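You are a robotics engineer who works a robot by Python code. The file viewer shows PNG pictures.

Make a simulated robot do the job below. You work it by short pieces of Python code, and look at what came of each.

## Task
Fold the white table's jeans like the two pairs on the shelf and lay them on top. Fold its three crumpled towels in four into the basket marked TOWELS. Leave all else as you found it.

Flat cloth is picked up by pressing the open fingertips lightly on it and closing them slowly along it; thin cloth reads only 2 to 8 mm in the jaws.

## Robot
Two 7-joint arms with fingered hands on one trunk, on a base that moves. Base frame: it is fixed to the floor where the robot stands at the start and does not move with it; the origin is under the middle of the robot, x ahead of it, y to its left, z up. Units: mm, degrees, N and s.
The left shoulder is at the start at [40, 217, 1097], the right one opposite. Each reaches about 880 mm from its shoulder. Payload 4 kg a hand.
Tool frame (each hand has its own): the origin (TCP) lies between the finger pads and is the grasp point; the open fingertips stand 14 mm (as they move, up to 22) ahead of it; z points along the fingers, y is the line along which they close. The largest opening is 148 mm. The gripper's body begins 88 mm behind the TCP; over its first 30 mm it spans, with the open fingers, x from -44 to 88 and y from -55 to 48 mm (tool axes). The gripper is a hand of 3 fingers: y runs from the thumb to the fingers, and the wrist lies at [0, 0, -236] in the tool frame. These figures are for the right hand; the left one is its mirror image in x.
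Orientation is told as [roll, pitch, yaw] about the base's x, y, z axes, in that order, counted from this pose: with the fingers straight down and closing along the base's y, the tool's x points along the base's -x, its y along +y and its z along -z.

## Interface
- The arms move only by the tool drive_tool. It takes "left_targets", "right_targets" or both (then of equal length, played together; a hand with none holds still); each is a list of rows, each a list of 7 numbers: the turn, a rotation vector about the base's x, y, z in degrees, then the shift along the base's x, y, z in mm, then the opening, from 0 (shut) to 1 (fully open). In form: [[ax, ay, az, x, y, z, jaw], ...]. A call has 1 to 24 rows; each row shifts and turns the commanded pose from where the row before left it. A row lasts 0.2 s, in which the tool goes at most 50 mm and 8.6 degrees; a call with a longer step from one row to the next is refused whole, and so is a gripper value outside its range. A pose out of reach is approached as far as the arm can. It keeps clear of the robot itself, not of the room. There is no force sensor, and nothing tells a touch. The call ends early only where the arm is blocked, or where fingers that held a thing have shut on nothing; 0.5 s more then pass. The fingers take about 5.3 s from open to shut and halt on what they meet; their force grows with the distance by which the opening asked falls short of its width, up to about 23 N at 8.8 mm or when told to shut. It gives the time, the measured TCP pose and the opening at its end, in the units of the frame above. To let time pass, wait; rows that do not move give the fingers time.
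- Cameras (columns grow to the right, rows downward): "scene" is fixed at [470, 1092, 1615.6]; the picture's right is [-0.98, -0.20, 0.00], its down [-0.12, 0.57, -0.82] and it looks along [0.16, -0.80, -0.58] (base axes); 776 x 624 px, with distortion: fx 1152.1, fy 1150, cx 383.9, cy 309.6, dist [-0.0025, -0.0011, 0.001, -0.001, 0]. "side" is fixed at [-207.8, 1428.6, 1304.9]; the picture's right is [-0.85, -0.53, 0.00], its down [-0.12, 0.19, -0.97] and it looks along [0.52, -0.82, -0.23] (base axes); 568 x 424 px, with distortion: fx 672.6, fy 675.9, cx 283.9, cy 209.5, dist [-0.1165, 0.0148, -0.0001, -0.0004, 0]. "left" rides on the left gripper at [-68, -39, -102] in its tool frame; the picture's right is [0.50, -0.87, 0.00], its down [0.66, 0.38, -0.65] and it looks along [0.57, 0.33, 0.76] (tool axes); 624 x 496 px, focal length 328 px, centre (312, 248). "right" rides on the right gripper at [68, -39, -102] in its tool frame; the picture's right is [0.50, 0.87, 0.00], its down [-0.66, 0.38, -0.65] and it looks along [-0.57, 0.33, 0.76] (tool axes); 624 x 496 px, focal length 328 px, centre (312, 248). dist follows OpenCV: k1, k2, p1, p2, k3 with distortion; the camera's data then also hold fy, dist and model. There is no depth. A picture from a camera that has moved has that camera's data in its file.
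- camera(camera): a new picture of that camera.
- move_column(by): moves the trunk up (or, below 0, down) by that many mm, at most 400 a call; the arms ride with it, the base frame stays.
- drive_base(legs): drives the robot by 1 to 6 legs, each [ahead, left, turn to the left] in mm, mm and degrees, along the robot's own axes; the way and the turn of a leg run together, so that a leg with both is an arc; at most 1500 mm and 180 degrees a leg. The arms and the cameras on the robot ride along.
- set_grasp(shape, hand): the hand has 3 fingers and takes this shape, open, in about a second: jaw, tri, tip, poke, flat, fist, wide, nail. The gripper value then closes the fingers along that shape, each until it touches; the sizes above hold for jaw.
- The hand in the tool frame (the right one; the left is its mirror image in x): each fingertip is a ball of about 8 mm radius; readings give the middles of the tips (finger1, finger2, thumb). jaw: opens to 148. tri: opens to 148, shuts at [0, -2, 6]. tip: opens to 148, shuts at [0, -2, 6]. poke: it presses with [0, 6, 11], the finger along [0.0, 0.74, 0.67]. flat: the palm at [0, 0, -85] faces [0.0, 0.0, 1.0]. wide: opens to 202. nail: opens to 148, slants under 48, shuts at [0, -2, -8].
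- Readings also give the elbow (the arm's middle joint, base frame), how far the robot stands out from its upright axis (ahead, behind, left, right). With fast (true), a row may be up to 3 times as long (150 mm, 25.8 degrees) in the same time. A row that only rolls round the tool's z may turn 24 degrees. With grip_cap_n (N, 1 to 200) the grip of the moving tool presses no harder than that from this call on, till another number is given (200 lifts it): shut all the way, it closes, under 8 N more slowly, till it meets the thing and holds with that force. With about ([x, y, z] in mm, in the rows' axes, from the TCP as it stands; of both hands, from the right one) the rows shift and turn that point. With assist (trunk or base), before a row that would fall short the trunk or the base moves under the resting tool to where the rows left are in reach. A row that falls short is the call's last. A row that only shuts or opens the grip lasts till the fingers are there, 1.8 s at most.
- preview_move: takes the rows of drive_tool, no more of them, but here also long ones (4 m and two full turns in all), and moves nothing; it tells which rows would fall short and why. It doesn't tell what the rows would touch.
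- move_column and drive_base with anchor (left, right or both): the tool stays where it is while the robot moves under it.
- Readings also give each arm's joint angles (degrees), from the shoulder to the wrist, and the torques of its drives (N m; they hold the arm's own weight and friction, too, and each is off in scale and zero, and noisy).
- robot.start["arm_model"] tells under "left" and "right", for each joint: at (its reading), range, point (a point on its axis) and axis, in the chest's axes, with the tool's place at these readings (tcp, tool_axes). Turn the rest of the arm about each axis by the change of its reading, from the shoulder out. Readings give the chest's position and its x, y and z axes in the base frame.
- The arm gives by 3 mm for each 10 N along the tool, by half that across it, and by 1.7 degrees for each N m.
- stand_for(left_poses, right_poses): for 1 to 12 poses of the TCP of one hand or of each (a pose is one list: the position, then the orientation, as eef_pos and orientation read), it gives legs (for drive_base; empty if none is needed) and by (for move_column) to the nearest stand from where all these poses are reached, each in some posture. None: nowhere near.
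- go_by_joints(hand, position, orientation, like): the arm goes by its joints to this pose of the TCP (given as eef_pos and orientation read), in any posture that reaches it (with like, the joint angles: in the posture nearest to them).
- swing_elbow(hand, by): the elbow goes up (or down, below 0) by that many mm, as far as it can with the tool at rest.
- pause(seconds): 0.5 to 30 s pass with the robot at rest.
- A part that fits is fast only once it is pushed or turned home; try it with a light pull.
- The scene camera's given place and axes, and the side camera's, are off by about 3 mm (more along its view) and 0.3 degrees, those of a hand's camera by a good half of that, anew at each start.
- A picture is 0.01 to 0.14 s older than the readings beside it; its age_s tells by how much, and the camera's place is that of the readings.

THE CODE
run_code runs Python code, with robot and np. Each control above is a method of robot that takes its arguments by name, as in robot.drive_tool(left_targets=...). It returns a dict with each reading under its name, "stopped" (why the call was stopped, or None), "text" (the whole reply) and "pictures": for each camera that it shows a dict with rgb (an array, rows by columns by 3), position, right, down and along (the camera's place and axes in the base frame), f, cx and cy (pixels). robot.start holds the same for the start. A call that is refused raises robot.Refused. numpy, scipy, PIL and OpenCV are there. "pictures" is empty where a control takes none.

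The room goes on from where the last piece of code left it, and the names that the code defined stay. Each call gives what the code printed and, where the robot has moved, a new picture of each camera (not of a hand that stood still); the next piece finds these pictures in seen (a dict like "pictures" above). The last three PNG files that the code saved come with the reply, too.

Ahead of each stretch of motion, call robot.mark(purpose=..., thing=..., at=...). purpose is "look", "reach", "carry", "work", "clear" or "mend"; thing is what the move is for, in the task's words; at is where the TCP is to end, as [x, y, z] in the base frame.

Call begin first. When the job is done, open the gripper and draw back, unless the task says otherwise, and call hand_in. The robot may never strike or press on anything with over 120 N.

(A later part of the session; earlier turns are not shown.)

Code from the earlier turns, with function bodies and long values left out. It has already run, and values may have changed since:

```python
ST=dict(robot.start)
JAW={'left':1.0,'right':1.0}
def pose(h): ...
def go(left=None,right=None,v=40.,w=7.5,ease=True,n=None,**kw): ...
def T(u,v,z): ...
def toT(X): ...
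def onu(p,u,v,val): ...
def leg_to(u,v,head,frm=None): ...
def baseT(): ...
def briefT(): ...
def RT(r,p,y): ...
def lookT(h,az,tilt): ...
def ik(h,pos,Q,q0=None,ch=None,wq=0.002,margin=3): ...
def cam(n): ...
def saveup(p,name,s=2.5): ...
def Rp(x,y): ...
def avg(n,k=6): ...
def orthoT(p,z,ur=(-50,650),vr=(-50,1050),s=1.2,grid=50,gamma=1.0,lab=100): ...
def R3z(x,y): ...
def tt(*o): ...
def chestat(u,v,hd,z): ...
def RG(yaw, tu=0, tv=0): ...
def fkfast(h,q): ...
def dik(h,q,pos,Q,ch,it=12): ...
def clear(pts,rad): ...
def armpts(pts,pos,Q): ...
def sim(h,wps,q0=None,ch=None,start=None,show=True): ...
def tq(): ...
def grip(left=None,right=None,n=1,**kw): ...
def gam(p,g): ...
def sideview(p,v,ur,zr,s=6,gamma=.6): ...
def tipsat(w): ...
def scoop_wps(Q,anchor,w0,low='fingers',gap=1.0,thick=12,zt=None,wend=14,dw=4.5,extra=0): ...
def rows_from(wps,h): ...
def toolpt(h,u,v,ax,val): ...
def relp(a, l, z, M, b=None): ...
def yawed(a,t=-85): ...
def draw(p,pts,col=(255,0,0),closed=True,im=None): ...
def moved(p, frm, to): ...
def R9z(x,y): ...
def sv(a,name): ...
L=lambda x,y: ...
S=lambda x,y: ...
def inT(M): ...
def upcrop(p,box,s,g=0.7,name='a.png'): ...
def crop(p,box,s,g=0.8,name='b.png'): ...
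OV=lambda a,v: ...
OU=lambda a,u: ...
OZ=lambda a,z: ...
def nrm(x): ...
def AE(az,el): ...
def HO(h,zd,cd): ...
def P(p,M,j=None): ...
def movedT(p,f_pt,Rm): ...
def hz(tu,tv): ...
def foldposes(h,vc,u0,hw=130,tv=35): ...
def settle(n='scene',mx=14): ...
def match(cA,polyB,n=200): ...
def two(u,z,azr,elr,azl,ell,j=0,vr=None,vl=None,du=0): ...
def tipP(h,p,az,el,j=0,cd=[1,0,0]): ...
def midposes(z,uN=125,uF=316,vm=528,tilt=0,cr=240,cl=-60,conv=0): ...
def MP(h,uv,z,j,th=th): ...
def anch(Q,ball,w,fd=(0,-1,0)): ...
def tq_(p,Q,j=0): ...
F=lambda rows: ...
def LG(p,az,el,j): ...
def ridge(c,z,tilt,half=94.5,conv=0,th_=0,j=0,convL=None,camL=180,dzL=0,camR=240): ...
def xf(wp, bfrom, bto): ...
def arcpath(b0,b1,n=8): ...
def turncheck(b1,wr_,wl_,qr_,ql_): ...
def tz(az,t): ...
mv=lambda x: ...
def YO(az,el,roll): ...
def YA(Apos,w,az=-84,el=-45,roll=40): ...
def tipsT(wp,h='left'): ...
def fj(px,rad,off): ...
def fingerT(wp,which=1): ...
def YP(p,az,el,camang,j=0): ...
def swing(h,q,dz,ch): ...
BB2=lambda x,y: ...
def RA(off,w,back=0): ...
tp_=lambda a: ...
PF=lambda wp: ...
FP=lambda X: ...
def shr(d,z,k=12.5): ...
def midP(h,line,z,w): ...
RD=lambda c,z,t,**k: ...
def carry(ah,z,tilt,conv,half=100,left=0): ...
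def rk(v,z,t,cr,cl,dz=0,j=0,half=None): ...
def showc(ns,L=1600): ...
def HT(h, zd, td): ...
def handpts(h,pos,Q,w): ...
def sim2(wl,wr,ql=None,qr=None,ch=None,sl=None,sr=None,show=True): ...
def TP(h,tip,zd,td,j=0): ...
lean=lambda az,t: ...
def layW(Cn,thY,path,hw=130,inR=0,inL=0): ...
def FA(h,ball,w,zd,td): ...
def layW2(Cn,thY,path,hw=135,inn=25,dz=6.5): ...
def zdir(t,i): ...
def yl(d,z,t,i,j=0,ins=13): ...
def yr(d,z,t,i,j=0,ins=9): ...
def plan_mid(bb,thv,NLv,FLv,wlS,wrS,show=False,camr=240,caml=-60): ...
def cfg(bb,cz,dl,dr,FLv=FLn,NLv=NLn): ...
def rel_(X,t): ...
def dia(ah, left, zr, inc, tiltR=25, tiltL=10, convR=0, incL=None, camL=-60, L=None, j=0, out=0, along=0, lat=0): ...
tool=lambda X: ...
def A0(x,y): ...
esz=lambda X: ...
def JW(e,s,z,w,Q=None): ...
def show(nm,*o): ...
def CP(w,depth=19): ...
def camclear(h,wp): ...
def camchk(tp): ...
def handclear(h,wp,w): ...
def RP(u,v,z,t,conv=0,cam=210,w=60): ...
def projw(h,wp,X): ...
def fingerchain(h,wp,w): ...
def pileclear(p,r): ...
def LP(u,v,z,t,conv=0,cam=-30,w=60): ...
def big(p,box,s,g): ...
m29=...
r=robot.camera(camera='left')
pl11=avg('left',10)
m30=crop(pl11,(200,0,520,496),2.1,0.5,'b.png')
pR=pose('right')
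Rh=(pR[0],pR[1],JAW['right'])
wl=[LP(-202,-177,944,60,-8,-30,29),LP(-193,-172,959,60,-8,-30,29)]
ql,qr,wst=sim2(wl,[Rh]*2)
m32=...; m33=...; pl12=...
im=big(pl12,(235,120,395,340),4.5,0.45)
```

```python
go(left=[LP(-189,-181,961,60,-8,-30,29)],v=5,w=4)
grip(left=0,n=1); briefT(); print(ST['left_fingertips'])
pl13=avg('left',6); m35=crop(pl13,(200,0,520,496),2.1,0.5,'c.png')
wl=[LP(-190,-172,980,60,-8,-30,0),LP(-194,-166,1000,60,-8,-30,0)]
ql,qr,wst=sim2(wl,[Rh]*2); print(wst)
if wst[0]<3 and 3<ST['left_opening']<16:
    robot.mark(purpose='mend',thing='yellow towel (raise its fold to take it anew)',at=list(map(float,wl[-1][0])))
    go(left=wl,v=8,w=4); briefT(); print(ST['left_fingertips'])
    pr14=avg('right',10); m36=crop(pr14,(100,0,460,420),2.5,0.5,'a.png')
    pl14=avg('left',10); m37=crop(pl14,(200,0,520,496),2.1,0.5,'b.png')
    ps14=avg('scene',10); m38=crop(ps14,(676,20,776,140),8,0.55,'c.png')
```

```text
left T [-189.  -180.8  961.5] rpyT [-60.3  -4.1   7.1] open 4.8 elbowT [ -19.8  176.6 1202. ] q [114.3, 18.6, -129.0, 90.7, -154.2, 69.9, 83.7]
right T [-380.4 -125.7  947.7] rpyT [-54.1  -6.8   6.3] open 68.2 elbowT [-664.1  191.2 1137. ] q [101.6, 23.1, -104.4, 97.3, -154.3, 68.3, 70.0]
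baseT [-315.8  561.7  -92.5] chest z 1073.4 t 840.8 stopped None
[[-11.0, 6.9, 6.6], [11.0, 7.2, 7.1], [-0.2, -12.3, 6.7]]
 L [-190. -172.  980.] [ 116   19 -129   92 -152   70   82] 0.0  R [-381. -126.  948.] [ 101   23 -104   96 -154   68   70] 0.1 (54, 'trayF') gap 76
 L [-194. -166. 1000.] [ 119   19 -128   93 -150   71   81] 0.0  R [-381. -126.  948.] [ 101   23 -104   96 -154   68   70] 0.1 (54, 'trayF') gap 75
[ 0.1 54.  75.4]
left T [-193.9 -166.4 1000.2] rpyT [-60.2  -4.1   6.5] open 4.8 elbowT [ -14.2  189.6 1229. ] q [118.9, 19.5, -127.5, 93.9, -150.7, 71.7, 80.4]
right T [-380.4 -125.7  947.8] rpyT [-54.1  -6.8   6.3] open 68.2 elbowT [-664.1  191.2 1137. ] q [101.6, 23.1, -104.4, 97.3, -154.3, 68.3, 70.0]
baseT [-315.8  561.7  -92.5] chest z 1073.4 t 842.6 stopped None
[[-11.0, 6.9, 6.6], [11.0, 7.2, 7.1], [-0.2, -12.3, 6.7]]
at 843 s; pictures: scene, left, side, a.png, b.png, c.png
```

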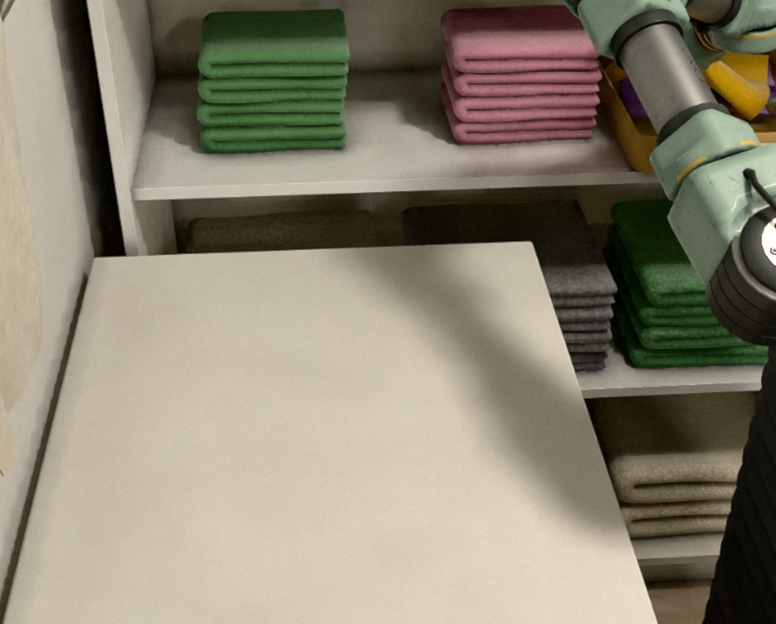

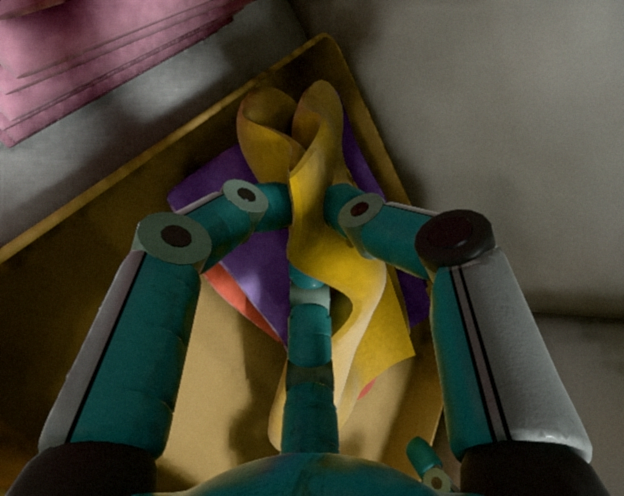

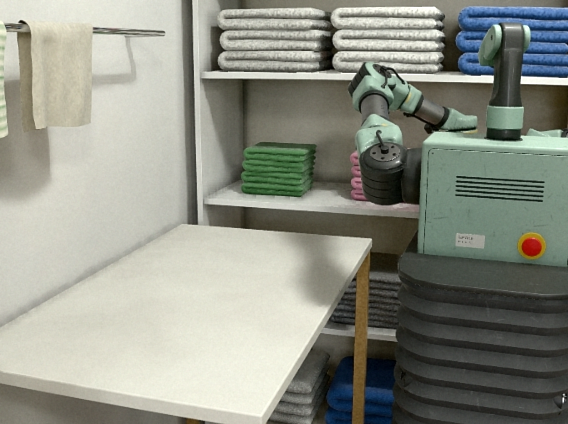

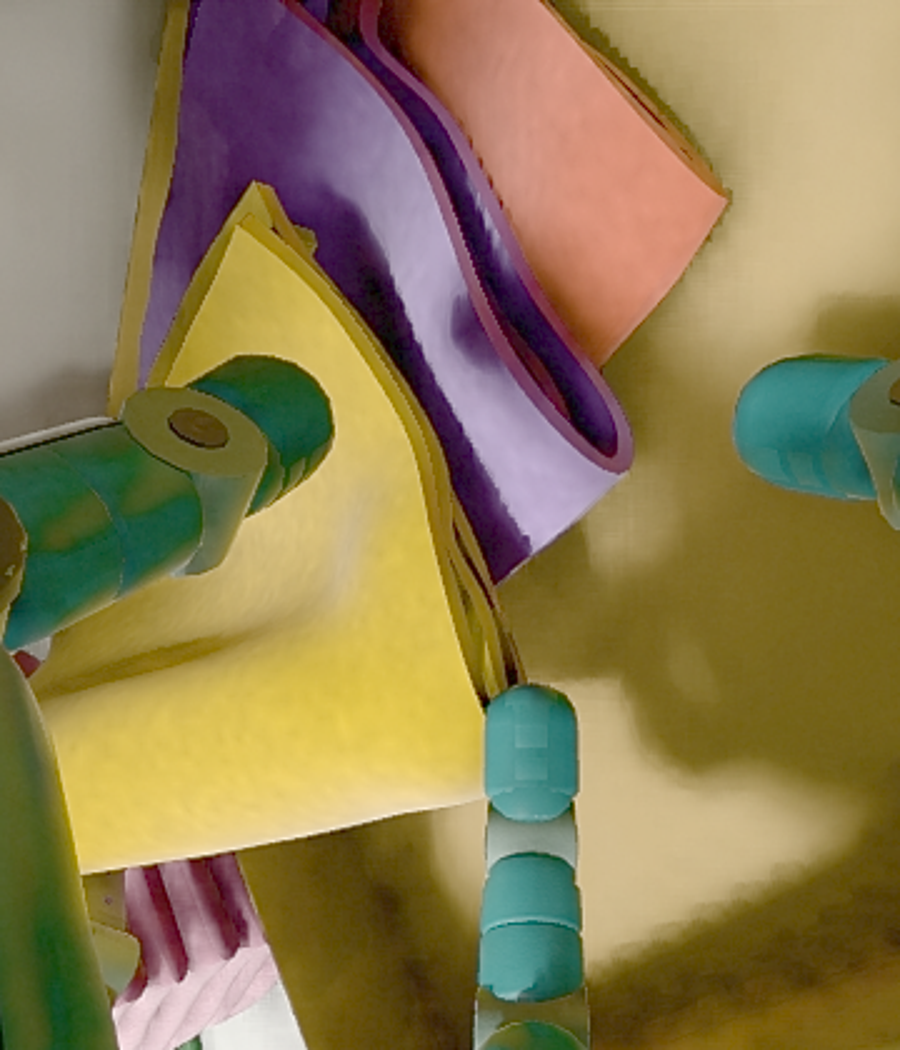

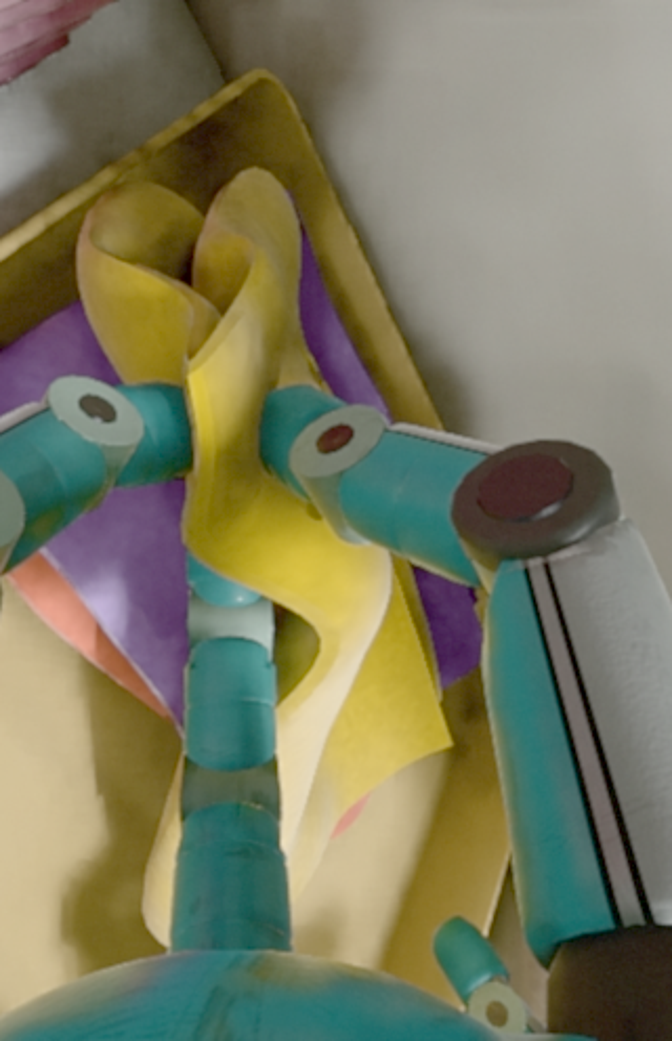

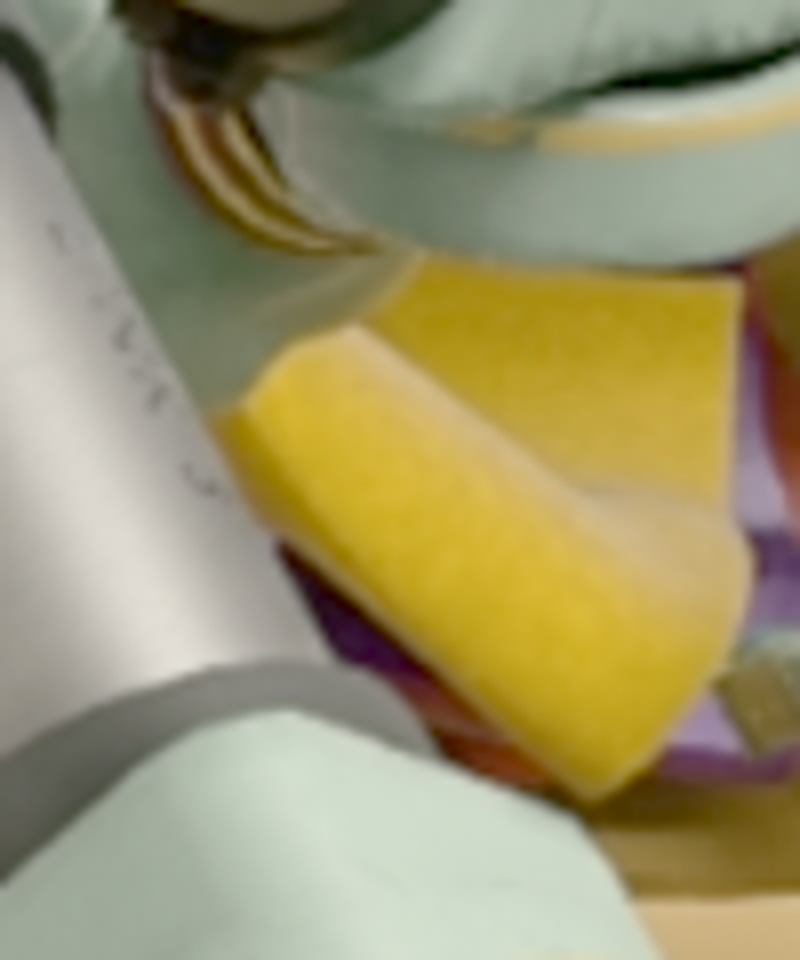

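```python
pr14=avg('right',20); m39=crop(pr14,(170,40,370,340),3.4,0.5,'a.png')
print('L1 corner',tt(m36(243,222),m37(452,743),m38(740,288)))
print('L2 corner',tt(m36(258,185),m37(440,700)))
print('low corner',[OZ(m36(312,238),z).tolist() for z in (905,915,925,935)])
print('fold end',tt(m38(597,800),m37(146,915)))
Bf=m38
for c in [(85,872),(200,857),(300,838),(400,815),(480,800)]:
    print('lip',c,match(m36(*c),[(225,440),(280,535),(380,620),(480,715),(597,800)]))
for c in [(330,320),(400,410),(430,510),(455,620),(480,710)]:
    print('L1 edge',c,match(m36(*c),[(740,288),(735,420),(735,520),(750,570),(730,650),(680,725),(597,800)]))
for c in [(50,695),(150,655),(260,630),(340,560)]:
    print('crest',c,match(m36(*c),[(360,330),(470,410),(575,485),(660,490),(735,520)]))
print('purple fold R',tt(m36(628,468),m38(790,770)),'purple far edge',[OZ(m36(*c),925).tolist() for c in [(190,0),(160,200),(138,380)]],[OZ(m37(*c),925).tolist() for c in [(293,195),(340,310),(388,415),(478,600)]])
print('purple FL',OZ((pl14,168,200),905),'purple left',OZ(m37(80,300),912))
```

```text
L1 corner (array([-369.1, -221.6,  958.2]), [1.1, 1.5, 2.3])
L2 corner (array([-367.7, -238.4,  947.1]), [0.7, 0.7])
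low corner [[-328.0, -284.0, 905.0], [-339.0, -267.0, 915.0], [-350.0, -251.0, 925.0], [-361.0, -234.0, 935.0]]
fold end (array([-313.1, -110.7,  915. ]), [0.2, 0.2])
lip (85, 872) (array([-245.3, -138.3,  983.9]), [11.5, 11.5])
lip (200, 857) (array([-248.3, -136.7,  969.7]), [0.1, 0.1])
lip (300, 838) (array([-265. , -128.3,  950.7]), [0.0, 0.0])
lip (400, 815) (array([-285.9, -120.1,  934.1]), [0.1, 0.1])
lip (480, 800) (array([-302.7, -112.7,  922.4]), [0.1, 0.1])
L1 edge (330, 320) (array([-363.5, -202.4,  944.5]), [0.1, 0.1])
L1 edge (400, 410) (array([-358.4, -182.4,  934.9]), [0.0, 0.0])
L1 edge (430, 510) (array([-352.8, -160.2,  936. ]), [0.0, 0.0])
L1 edge (455, 620) (array([-343.9, -139. ,  936.5]), [0.0, 0.0])
L1 edge (480, 710) (array([-335.3, -122.2,  934.8]), [0.0, 0.0])
crest (50, 695) (array([-278.6, -170.2,  987.6]), [9.9, 9.9])
crest (150, 655) (array([-282.4, -177.6,  974.3]), [0.7, 0.7])
crest (260, 630) (array([-307.2, -165.3,  958.5]), [0.0, 0.0])
crest (340, 560) (array([-334.6, -163. ,  948.7]), [0.0, 0.0])
purple fold R (array([-368.1, -155.8,  895.6]), [2.1, 2.1]) purple far edge [[-354.0, -350.0, 925.0], [-292.0, -347.0, 925.0], [-220.0, -338.0, 925.0]] [[-180.0, -333.0, 925.0], [-228.0, -327.0, 925.0], [-280.0, -325.0, 925.0], [-400.0, -323.0, 925.0]]
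purple FL [-164. -169.  905.] purple left [-163. -227.  912.]
at 843 s; pictures: a.png
```

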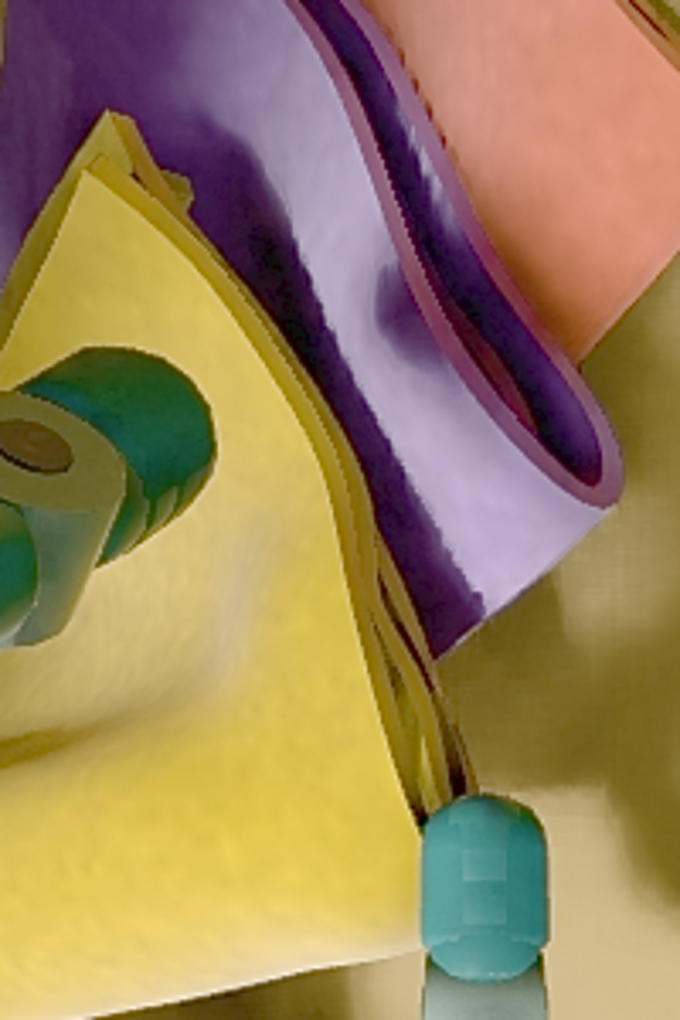

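```python
wr=[RP(-400,-130,948,53,7,207,72),RP(-412,-133,944,52,6,206,72),RP(-412,-134,940,52,6,206,72)]
wl=[LP(-192,-160,995,60,-8,-30,0),LP(-186,-146,972,59,-8,-30,0),LP(-182,-136,948,58,-8,-30,0)]
ql,qr,wst=sim2(wl,wr); hc=[handclear('right',w_,w_[2]*148) for w_ in wr]+[handclear('left',w_,5) for w_ in wl]; print(wst,hc,[camclear('right',w_)[1] for w_ in wr],[camclear('left',w_)[1] for w_ in wl])
if wst[0]<3 and wst[2]>15 and min(h[0] for h in hc)>8:
    go(left=wl,right=wr,v=9,w=4); briefT(); print(ST['left_fingertips'])
    pr15=avg('right',10); m40=crop(pr15,(100,0,460,420),2.5,0.5,'a.png')
    pl15=avg('left',10); m41=crop(pl15,(200,0,520,496),2.1,0.5,'b.png')
    ps15=avg('scene',10); m42=crop(ps15,(676,20,776,140),8,0.55,'c.png')
```

```text
L [-192. -160.  995.] [ 118   20 -128   95 -152   72   81] 0.1  R [-400. -130.  948.] [ 102   24 -105   95 -152   68   69] 0.0 (55, 'trayF') gap 86
 L [-186. -146.  972.] [ 117   21 -129   98 -155   74   84] 0.0  R [-412. -133.  944.] [ 102   24 -105   94 -151   68   68] 0.0 (53, 'trayF') gap 98
 L [-182. -136.  948.] [ 116   21 -130  101 -157   75   86] 0.0  R [-412. -134.  940.] [ 101   24 -105   94 -151   68   68] 0.0 (46, 'trayF') gap 103
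[ 0.1 46.  85.8] [(21, 'trayF'), (20, 'panel'), (18, 'trayF'), (48, 'pink'), (38, 'pink'), (21, 'trayL')] [(53, 'panel'), (42, 'panel'), (42, 'panel')] [(68, 'pink'), (58, 'pink'), (55, 'pink')]
left T [-183.3 -135.9  948.2] rpyT [-58.2  -4.5   6.8] open 4.8 elbowT [  -4.8  185.9 1214. ] q [116.8, 20.9, -130.5, 101.6, -156.8, 75.3, 87.0]
right T [-411.6 -134.2  940. ] rpyT [-51.8  -6.7   2.2] open 71.7 elbowT [-673.4  194.8 1135. ] q [101.5, 24.8, -104.8, 95.2, -151.5, 69.0, 68.3]
baseT [-315.8  561.7  -92.5] chest z 1072.9 t 846.0 stopped None
[[-11.0, 6.9, 6.6], [11.0, 7.2, 7.1], [-0.2, -12.3, 6.7]]
at 846 s; pictures: scene, right, left, side, a.png, b.png, c.png
```

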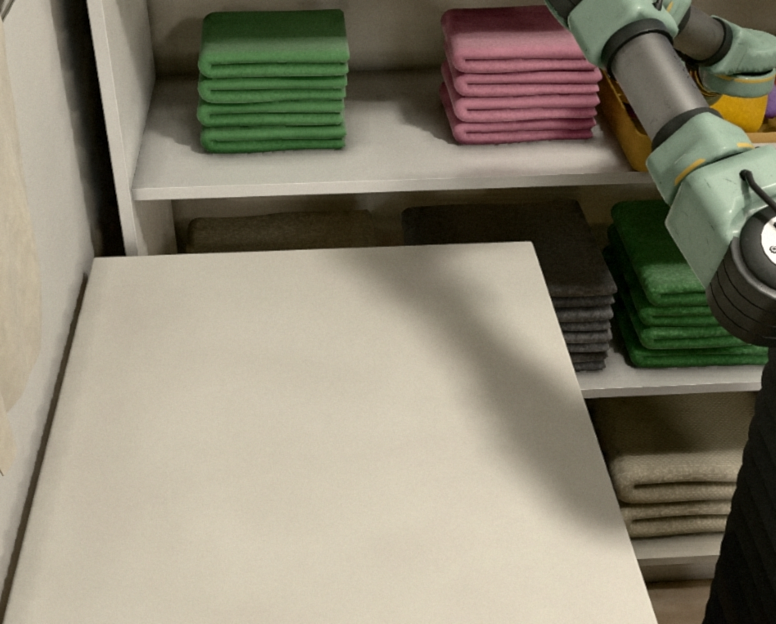

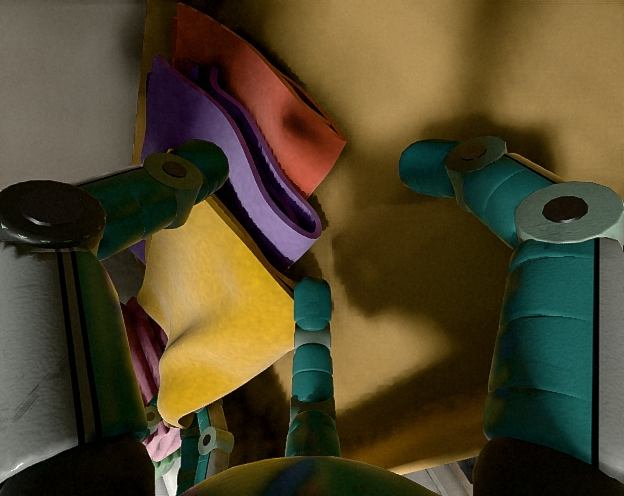

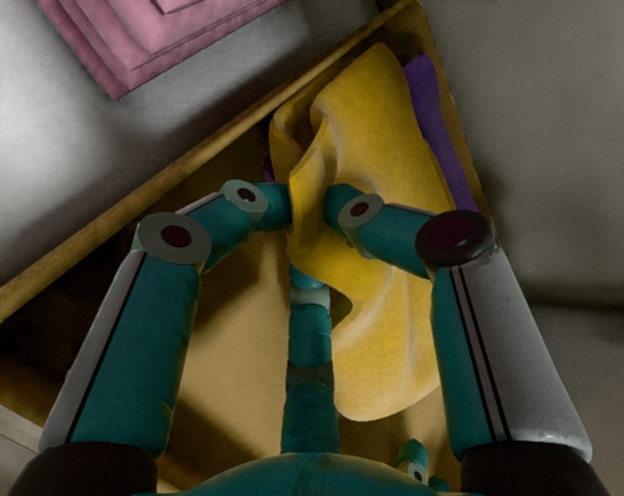

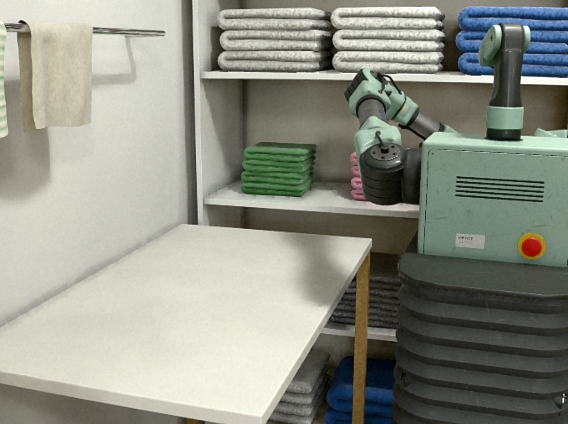

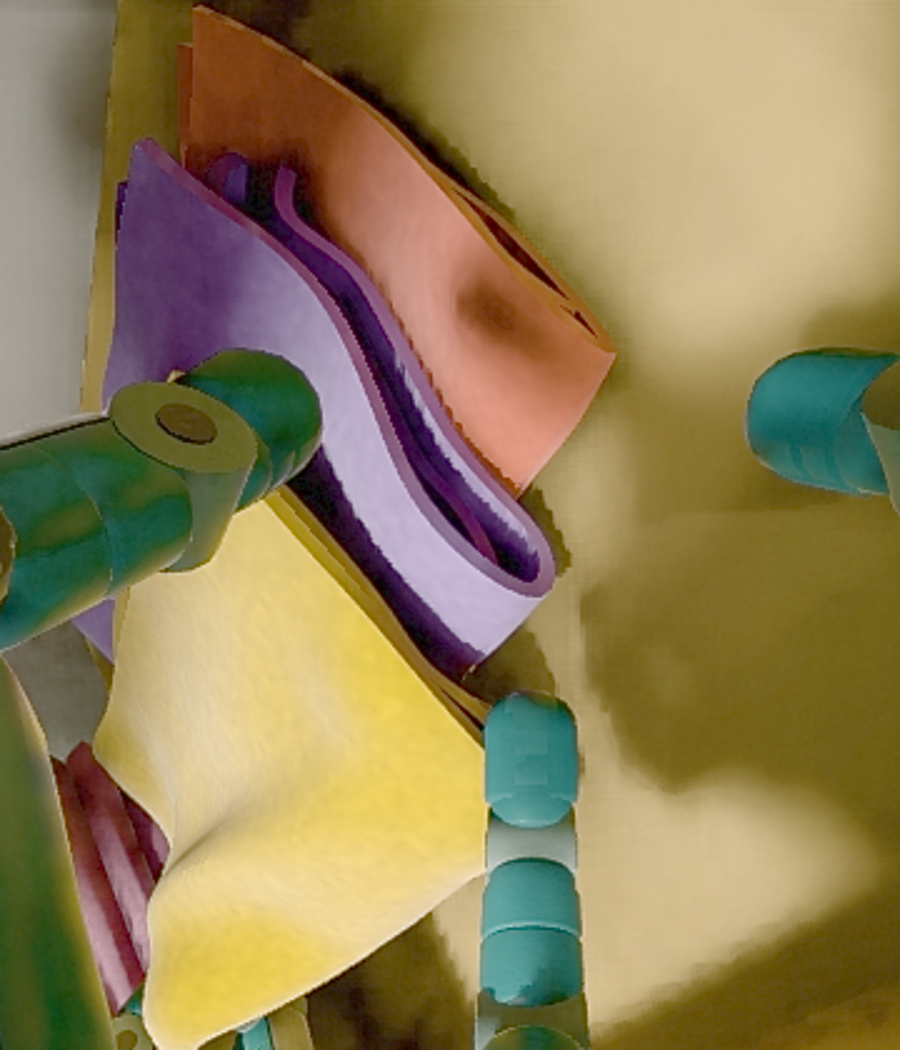

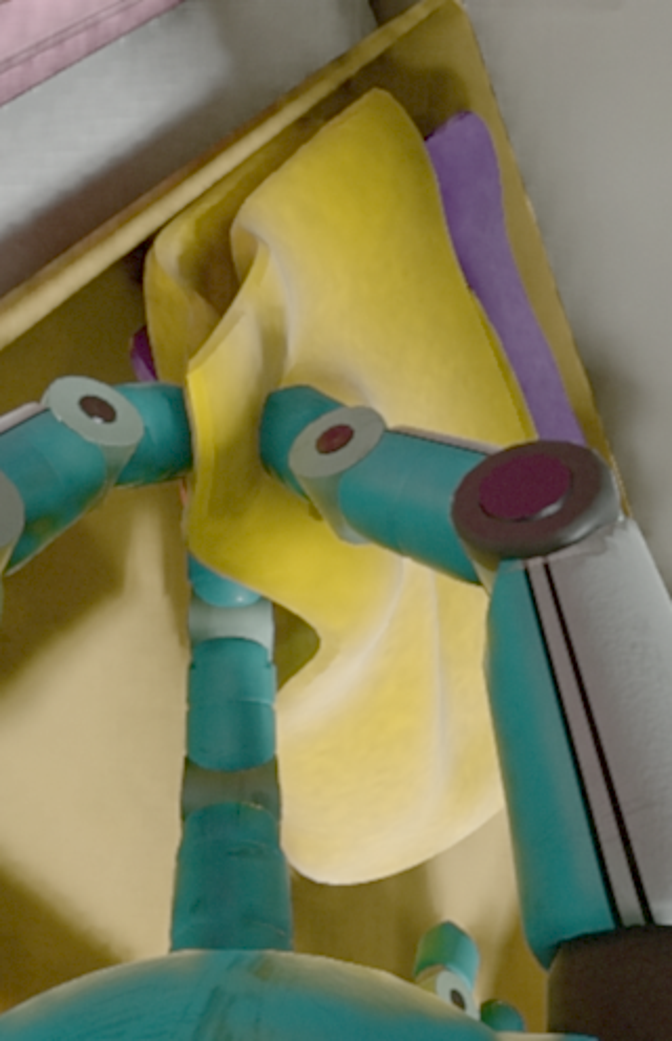

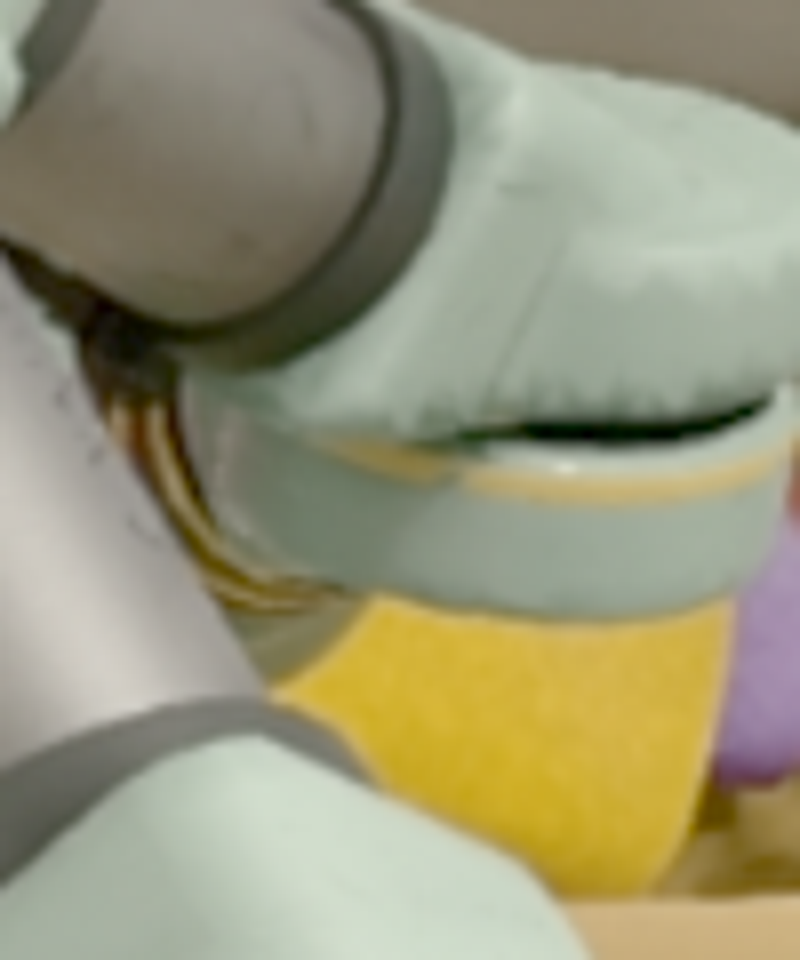

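```python
Bf=m42
for c in [(275,490),(340,580),(410,660),(480,740)]:
    print('L1 edge',c,match(m40(*c),[(745,560),(735,600),(718,720),(705,790),(680,850),(645,895),(600,940)]))
Bf=m41
for c in [(200,1048),(300,992),(400,930),(480,875)]:
    print('lip',c,match(m40(*c),[(190,545),(250,590),(315,630),(310,660),(278,700),(278,850),(300,875),(340,884),(400,870)]))
for c in [(175,860),(215,830),(270,780)]:
    print('crest',c,match(m40(*c),[(405,560),(385,630),(330,700),(290,740)]))
Bf=m42
for c in [(300,875),(340,884),(400,870),(450,845),(498,808)]:
    print('edge L',c,match(m41(*c),[(745,560),(735,600),(718,720),(705,790),(680,850),(645,895),(600,940)]))
print('fold end ray',[OZ(m40(530,835),z).tolist() for z in (875,885,895,905)])
print('far-left top',tt(m41(380,92),m40(97,755)))
print('purple far-left',[OZ(m41(468,112),z).tolist() for z in (920,930)],tt(m41(468,112),m40(108,655)))
print('purple corners',[OZ(m40(145,142),z).tolist() for z in (920,930,940)],OZ(m40(285,168),895),OZ(m40(235,158),900),OZ(m40(200,8),892))
```

```text
L1 edge (275, 490) (array([-364.2, -195.7,  931.6]), [11.0, 11.0])
L1 edge (340, 580) (array([-357.9, -176. ,  932.1]), [3.0, 3.0])
L1 edge (410, 660) (array([-350.8, -156.8,  924.7]), [0.0, 0.0])
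L1 edge (480, 740) (array([-342.9, -136. ,  913.6]), [0.1, 0.1])
lip (200, 1048) (array([-208.9, -123.4,  960. ]), [0.6, 0.6])
lip (300, 992) (array([-233.3, -121.1,  935.9]), [0.1, 0.1])
lip (400, 930) (array([-299.4, -112.9,  931.2]), [0.0, 0.0])
lip (480, 875) (array([-293.7, -117.1,  900.3]), [0.0, 0.0])
crest (175, 860) (array([-234.6, -169.8,  950.8]), [4.5, 4.5])
crest (215, 830) (array([-241.5, -174.5,  941.7]), [0.7, 0.7])
crest (270, 780) (array([-260.1, -177.5,  927.8]), [0.1, 0.1])
edge L (300, 875) (array([-324.3, -113.3,  892.8]), [0.0, 0.0])
edge L (340, 884) (array([-333. , -118. ,  901.8]), [0.1, 0.1])
edge L (400, 870) (array([-341. , -131.6,  914.3]), [0.1, 0.1])
edge L (450, 845) (array([-346.9, -147. ,  923.7]), [0.1, 0.1])
edge L (498, 808) (array([-355.6, -168. ,  930.1]), [0.1, 0.1])
fold end ray [[-289.0, -122.0, 875.0], [-302.0, -119.0, 885.0], [-316.0, -117.0, 895.0], [-329.0, -114.0, 905.0]]
far-left top (array([-147.7, -258.3,  940.5]), [2.7, 2.7])
purple far-left [[-177.0, -347.0, 920.0], [-173.0, -323.0, 930.0]] (array([-168.8, -296.3,  935.1]), [5.7, 5.7])
purple corners [[-362.0, -349.0, 920.0], [-375.0, -323.0, 930.0], [-387.0, -297.0, 940.0]] [-381. -311.  895.] [-371. -332.  900.] [-389. -390.  892.]
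at 846 s; pictures: none, as the robot has not moved
```

```python
wr=[RP(-405,-128,950,52,5,210,72),RP(-392,-120,962,52,4,215,72),RP(-378,-112,972,52,2,220,72)]
wl=[LP(-186,-146,972,59,-8,-30,0),LP(-191,-162,997,60,-8,-30,0),LP(-196,-177,1012,60,-8,-30,0)]
ql,qr,wst=sim2(wl,wr); hc=[handclear('right',w_,w_[2]*148) for w_ in wr]+[handclear('left',w_,5) for w_ in wl]; print(wst,hc,[camclear('right',w_)[1] for w_ in wr],[camclear('left',w_)[1] for w_ in wl])
print(handpts('right',wr[-1][0],wr[-1][1],72)[0][[0,4,8]].round(0).tolist(),[projw('right',wr[-1],X).tolist() for X in [(-308,-115,920),(-335,-125,938),(-265,-133,958)]])
if wst[0]<3 and wst[2]>15 and min(h[0] for h in hc)>8:
    go(left=wl,right=wr,v=10,w=4); briefT(); print(ST['left_fingertips'])
    pr16=avg('right',10); m43=crop(pr16,(100,0,460,420),2.5,0.5,'a.png')
    pl16=avg('left',10); m44=crop(pl16,(200,0,520,496),2.1,0.5,'b.png')
    ps16=avg('scene',10); m45=crop(ps16,(676,20,776,140),8,0.55,'c.png')
```

```text
L [-186. -146.  972.] [ 118   21 -129   98 -154   73   84] 0.0  R [-405. -128.  950.] [ 103   23 -106   95 -151   70   65] 0.0 (59, 'trayF') gap 87
 L [-191. -162.  997.] [ 119   20 -128   94 -151   71   81] 0.0  R [-392. -120.  962.] [ 106   21 -108   96 -150   72   62] 0.0 (65, 'trayF') gap 67
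 L [-196. -177. 1012.] [ 119   18 -127   89 -147   69   78] 0.0  R [-378. -112.  972.] [ 109   18 -110   96 -149   75   59] 0.0 (62, 'up1') gap 45
[ 0.  59.  44.6] [(25, 'trayF'), (30, 'trayF'), (28, 'trayF'), (38, 'pink'), (48, 'pink'), (56, 'pink')] [(53, 'panel'), (72, 'panel'), (93, 'panel')] [(58, 'pink'), (68, 'pink'), (80, 'pink')]
[[-344.0, -98.0, 947.0], [-419.0, -109.0, 956.0], [-370.0, -143.0, 1003.0]] [[289.0, 293.0], [289.0, 258.0], [195.0, 310.0]]
left T [-195.4 -177.2 1011.9] rpyT [-60.   -4.1   7. ] open 4.8 elbowT [ -21.4  189.5 1232. ] q [119.4, 18.3, -127.3, 90.2, -147.3, 70.2, 78.0]
right T [-377.7 -111.8  971.4] rpyT [-51.7   6.4   8.1] open 71.7 elbowT [-635.6  192.7 1181. ] q [109.1, 18.5, -109.1, 97.5, -149.3, 75.9, 59.4]
baseT [-315.8  561.7  -92.5] chest z 1073.0 t 848.4 stopped None
[[-11.0, 6.9, 6.6], [11.0, 7.6, 6.1], [-0.2, -12.3, 6.7]]
at 849 s; pictures: scene, right, left, side, a.png, b.png, c.png
```

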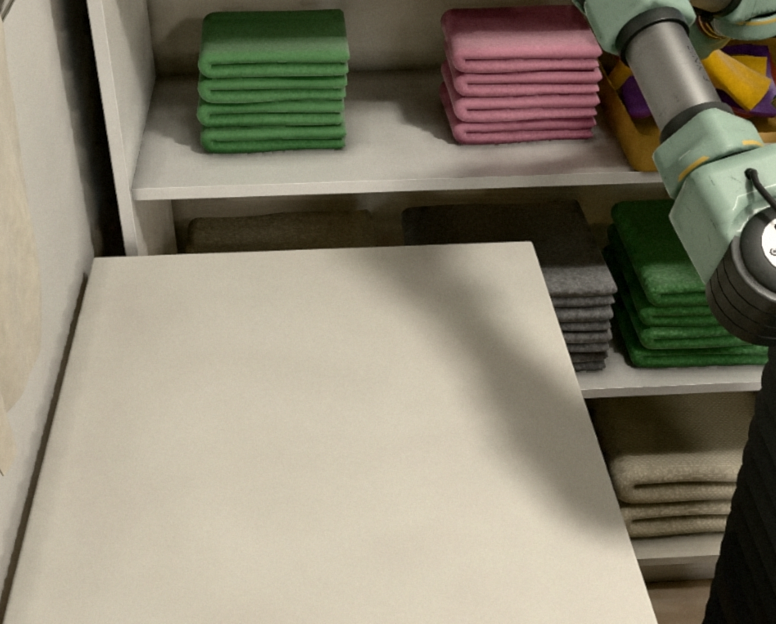

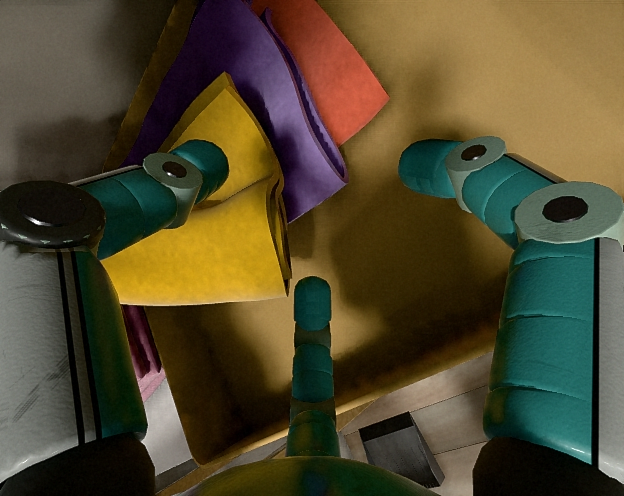

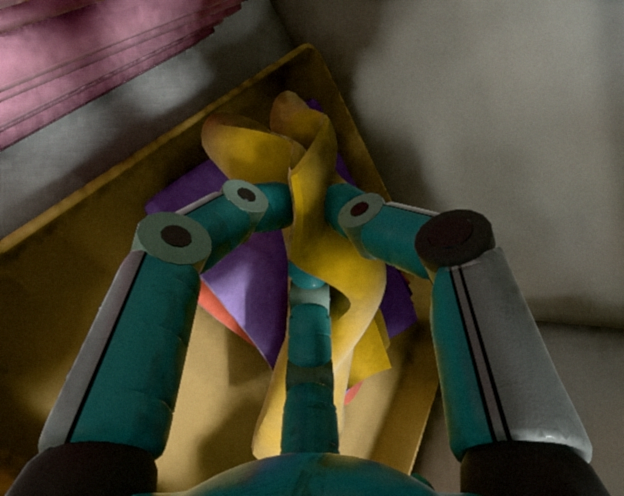

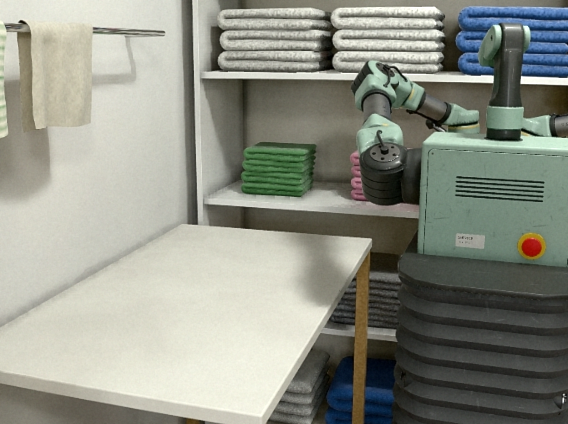

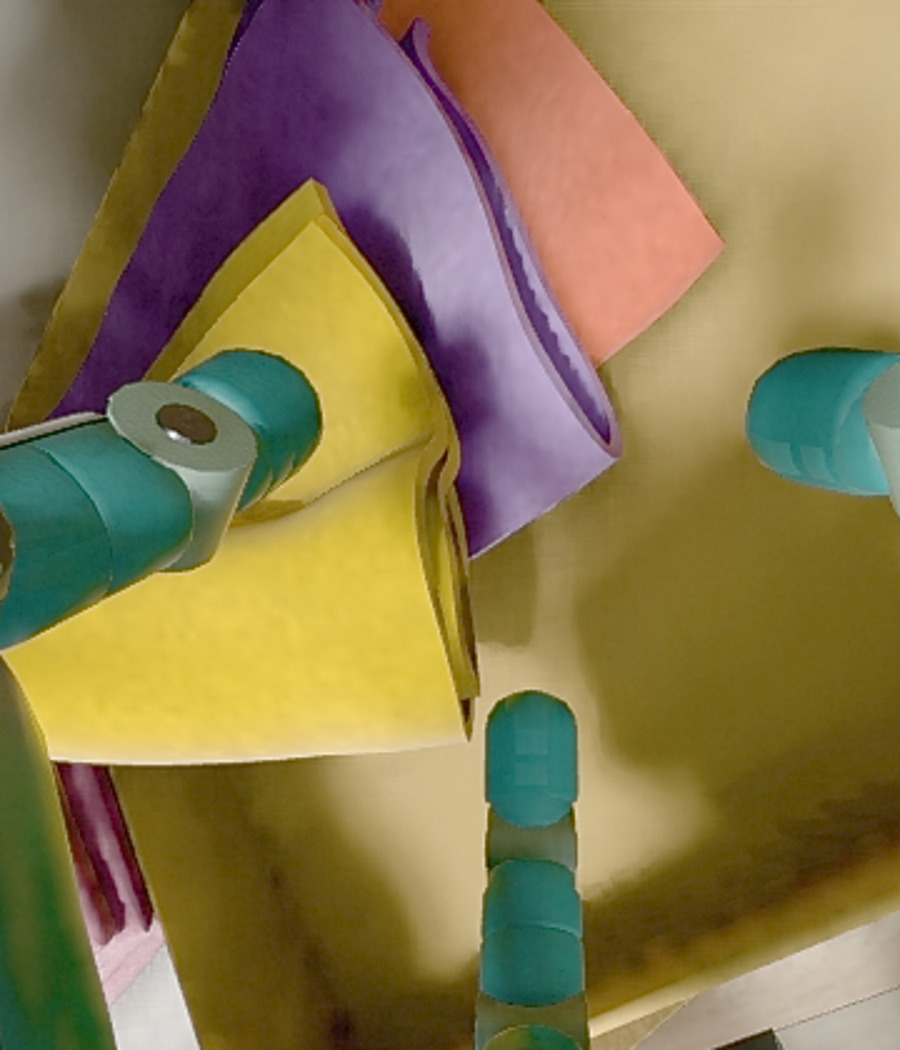

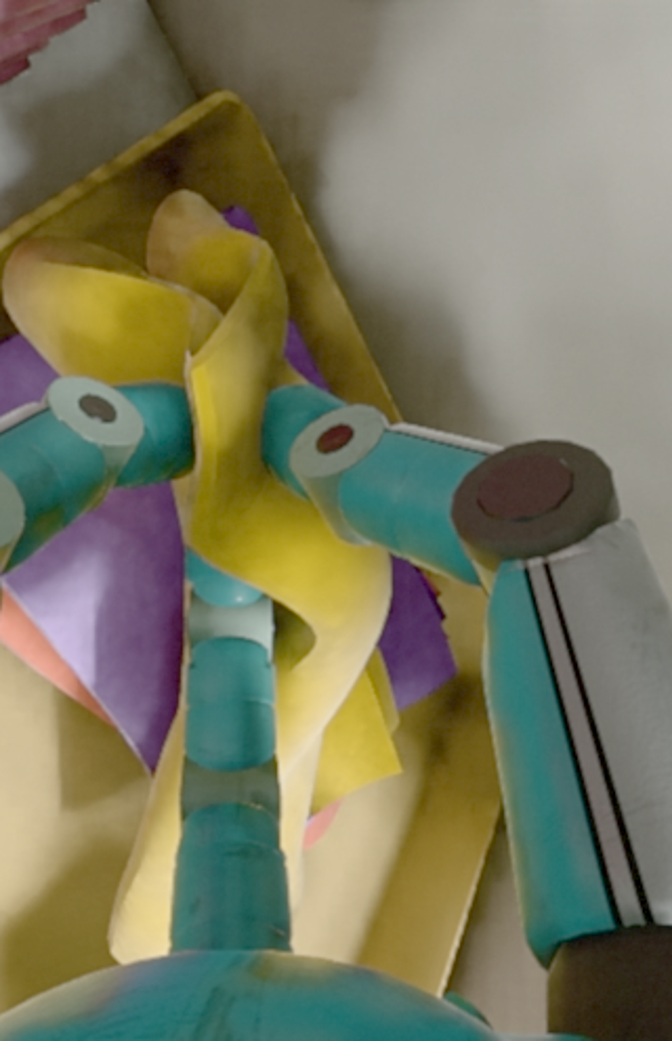

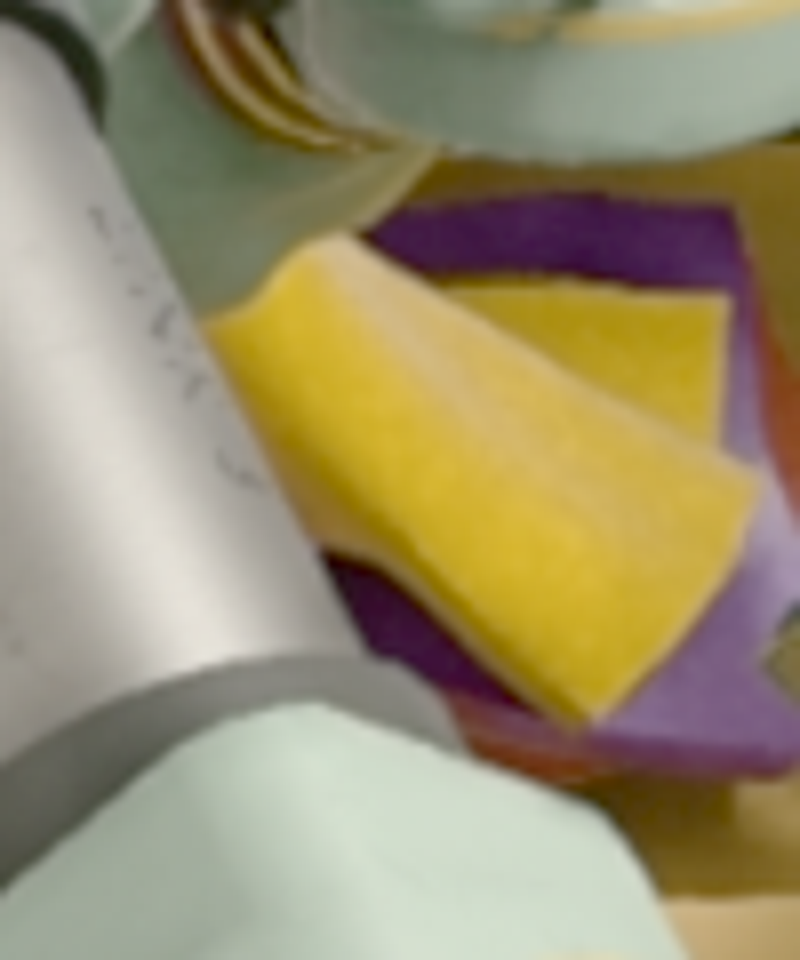

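```python
print('fold end',tt(m43(468,740),m45(590,718),m44(112,950)),tt(m43(468,740),m45(590,718)))
Bf=m45
for c in [(50,758),(150,763),(260,760),(380,750)]:
    print('lip',c,match(m43(*c),[(205,330),(270,410),(360,505),(450,595),(540,680),(590,718)]))
for c in [(455,700),(440,640),(422,560),(415,480),(432,432)]:
    print('L1 edge',c,match(m43(*c),[(762,480),(745,530),(715,590),(660,660),(590,718)]))
for c in [(240,527),(300,510),(360,472),(425,437)]:
    print('crest',c,match(m43(*c),[(345,235),(450,300),(560,372),(660,425),(762,480)]))
print('L1 corner',tt(m43(318,217),m45(728,297),m44(400,770)))
print('L2 corner',tt(m43(314,180),m44(398,720)))
Bf=m44
print('under',[match(m45(*c),[(186,680),(160,770),(135,850),(110,930)]) for c in [(380,570),(440,625),(510,685),(570,725)]])
print('inner loop',[OZ(m43(478,696),z).tolist() for z in (920,928,936)])
m46=crop(pr16,(230,150,330,320),6,0.5,'a.png')
```

```text
fold end (array([-309.9, -110.6,  928.7]), [1.4, 2.0, 1.3]) (array([-310.6, -111.2,  929.1]), [1.5, 1.5])
lip (50, 758) (array([-244.5, -151.2,  988.2]), [2.2, 2.2])
lip (150, 763) (array([-256.6, -141.3,  974. ]), [0.1, 0.1])
lip (260, 760) (array([-274.7, -129.7,  957.8]), [0.0, 0.0])
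lip (380, 750) (array([-295.4, -118.4,  940.4]), [0.2, 0.2])
L1 edge (455, 700) (array([-320.8, -117.1,  936.7]), [0.0, 0.0])
L1 edge (440, 640) (array([-333. , -126.2,  946.2]), [0.0, 0.0])
L1 edge (422, 560) (array([-342.5, -140.3,  951.1]), [0.0, 0.0])
L1 edge (415, 480) (array([-350. , -155.6,  950.4]), [0.0, 0.0])
L1 edge (432, 432) (array([-354.4, -166.6,  942.5]), [0.0, 0.0])
crest (240, 527) (array([-315.3, -168.6,  969.1]), [0.1, 0.1])
crest (300, 510) (array([-328.7, -163.3,  963.3]), [0.1, 0.1])
crest (360, 472) (array([-342.1, -163.7,  955.9]), [0.1, 0.1])
crest (425, 437) (array([-354.9, -164. ,  948.3]), [1.3, 1.3])
L1 corner (array([-364.4, -215. ,  958.8]), [1.3, 2.9, 2.3])
L2 corner (array([-363.3, -234.9,  948.4]), [0.7, 0.7])
under [(array([-276.7, -133.8,  948.4]), [0.0, 0.0]), (array([-286.5, -127.3,  941. ]), [0.0, 0.0]), (array([-297. , -118.2,  933.7]), [0.0, 0.0]), (array([-306.3, -113.3,  927.5]), [1.0, 1.0])]
inner loop [[-313.0, -120.0, 920.0], [-320.0, -117.0, 928.0], [-327.0, -115.0, 936.0]]
at 849 s; pictures: a.png
```

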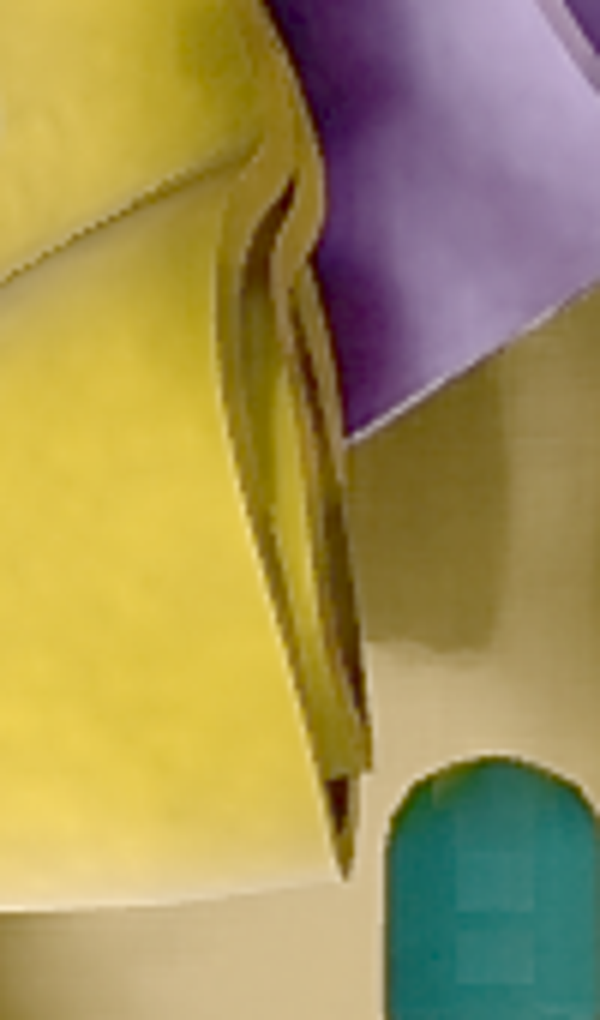

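```python
wr=[RP(-362,-100,978,59,3,226,76),RP(-345,-92,982,66,4,231,76)]
wl=[LP(-194,-162,1018,60,-3,-30,0),LP(-192,-146,1020,60,3,-30,0)]
ql,qr,wst=sim2(wl,wr); hc=[handclear('right',w_,w_[2]*148) for w_ in wr]+[handclear('left',w_,5) for w_ in wl]; print(wst,hc,[camclear('right',w_)[1] for w_ in wr],[camclear('left',w_)[1] for w_ in wl])
print(handpts('right',wr[-1][0],wr[-1][1],76)[0][[0,1,2,4,8]].round(0).tolist(),[projw('right',wr[-1],X).tolist() for X in [(-308,-112,935),(-335,-125,950),(-265,-120,965)]])
if wst[0]<3 and wst[2]>15 and min(h[0] for h in hc)>8:
    robot.mark(purpose='mend',thing='yellow towel (right end of its fold)',at=list(map(float,T(-308,-138,960))))
    go(left=wl,right=wr,v=9,w=4); briefT(); print(ST['left_fingertips'])
    pr17=avg('right',10); m47=crop(pr17,(140,0,500,420),2.5,0.5,'a.png')
    pl17=avg('left',10); m48=crop(pl17,(200,0,520,496),2.1,0.5,'b.png')
    ps17=avg('scene',10); m49=crop(ps17,(676,20,776,140),8,0.55,'c.png')
```

```text
L [-194. -162. 1018.] [ 120   23 -126   95 -149   66   79] 0.0  R [-362. -100.  978.] [ 110   17 -113  102 -160   78   63] 0.0 (65, 'up1') gap 53
 L [-192. -146. 1020.] [ 120   29 -124  100 -150   62   80] 0.0  R [-345.  -92.  982.] [ 125    3 -138  106 -163   66   94] 0.2 (71, 'up1') gap 71
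[ 0.2 65.  53.2] [(20, 'trayF'), (16, 'trayF'), (50, 'pink'), (44, 'pink')] [(113, 'panel'), (134, 'panel')] [(79, 'pink'), (76, 'pink')]
[[-316.0, -81.0, 948.0], [-308.0, -60.0, 945.0], [-308.0, -28.0, 956.0], [-390.0, -97.0, 972.0], [-328.0, -114.0, 1019.0]] [[303.0, 256.0], [320.0, 206.0], [213.0, 262.0]]
left T [-191.9 -146.5 1020.2] rpyT [-60.1   1.2  -3. ] open 4.8 elbowT [  41.4  210.6 1229. ] q [120.7, 28.8, -123.8, 101.4, -150.4, 62.1, 79.6]
right T [-345.3  -92.4  982.4] rpyT [-65.   17.6  12.4] open 75.8 elbowT [-554.8  215.1 1263. ] q [124.5, 4.7, -135.4, 107.4, -164.2, 69.0, 90.5]
baseT [-315.8  561.7  -92.5] chest z 1072.6 t 850.7 stopped None
[[-11.0, 6.9, 6.6], [10.9, 7.2, 6.9], [-0.2, -12.3, 6.7]]
at 851 s; pictures: scene, right, left, side, a.png, b.png, c.png
```

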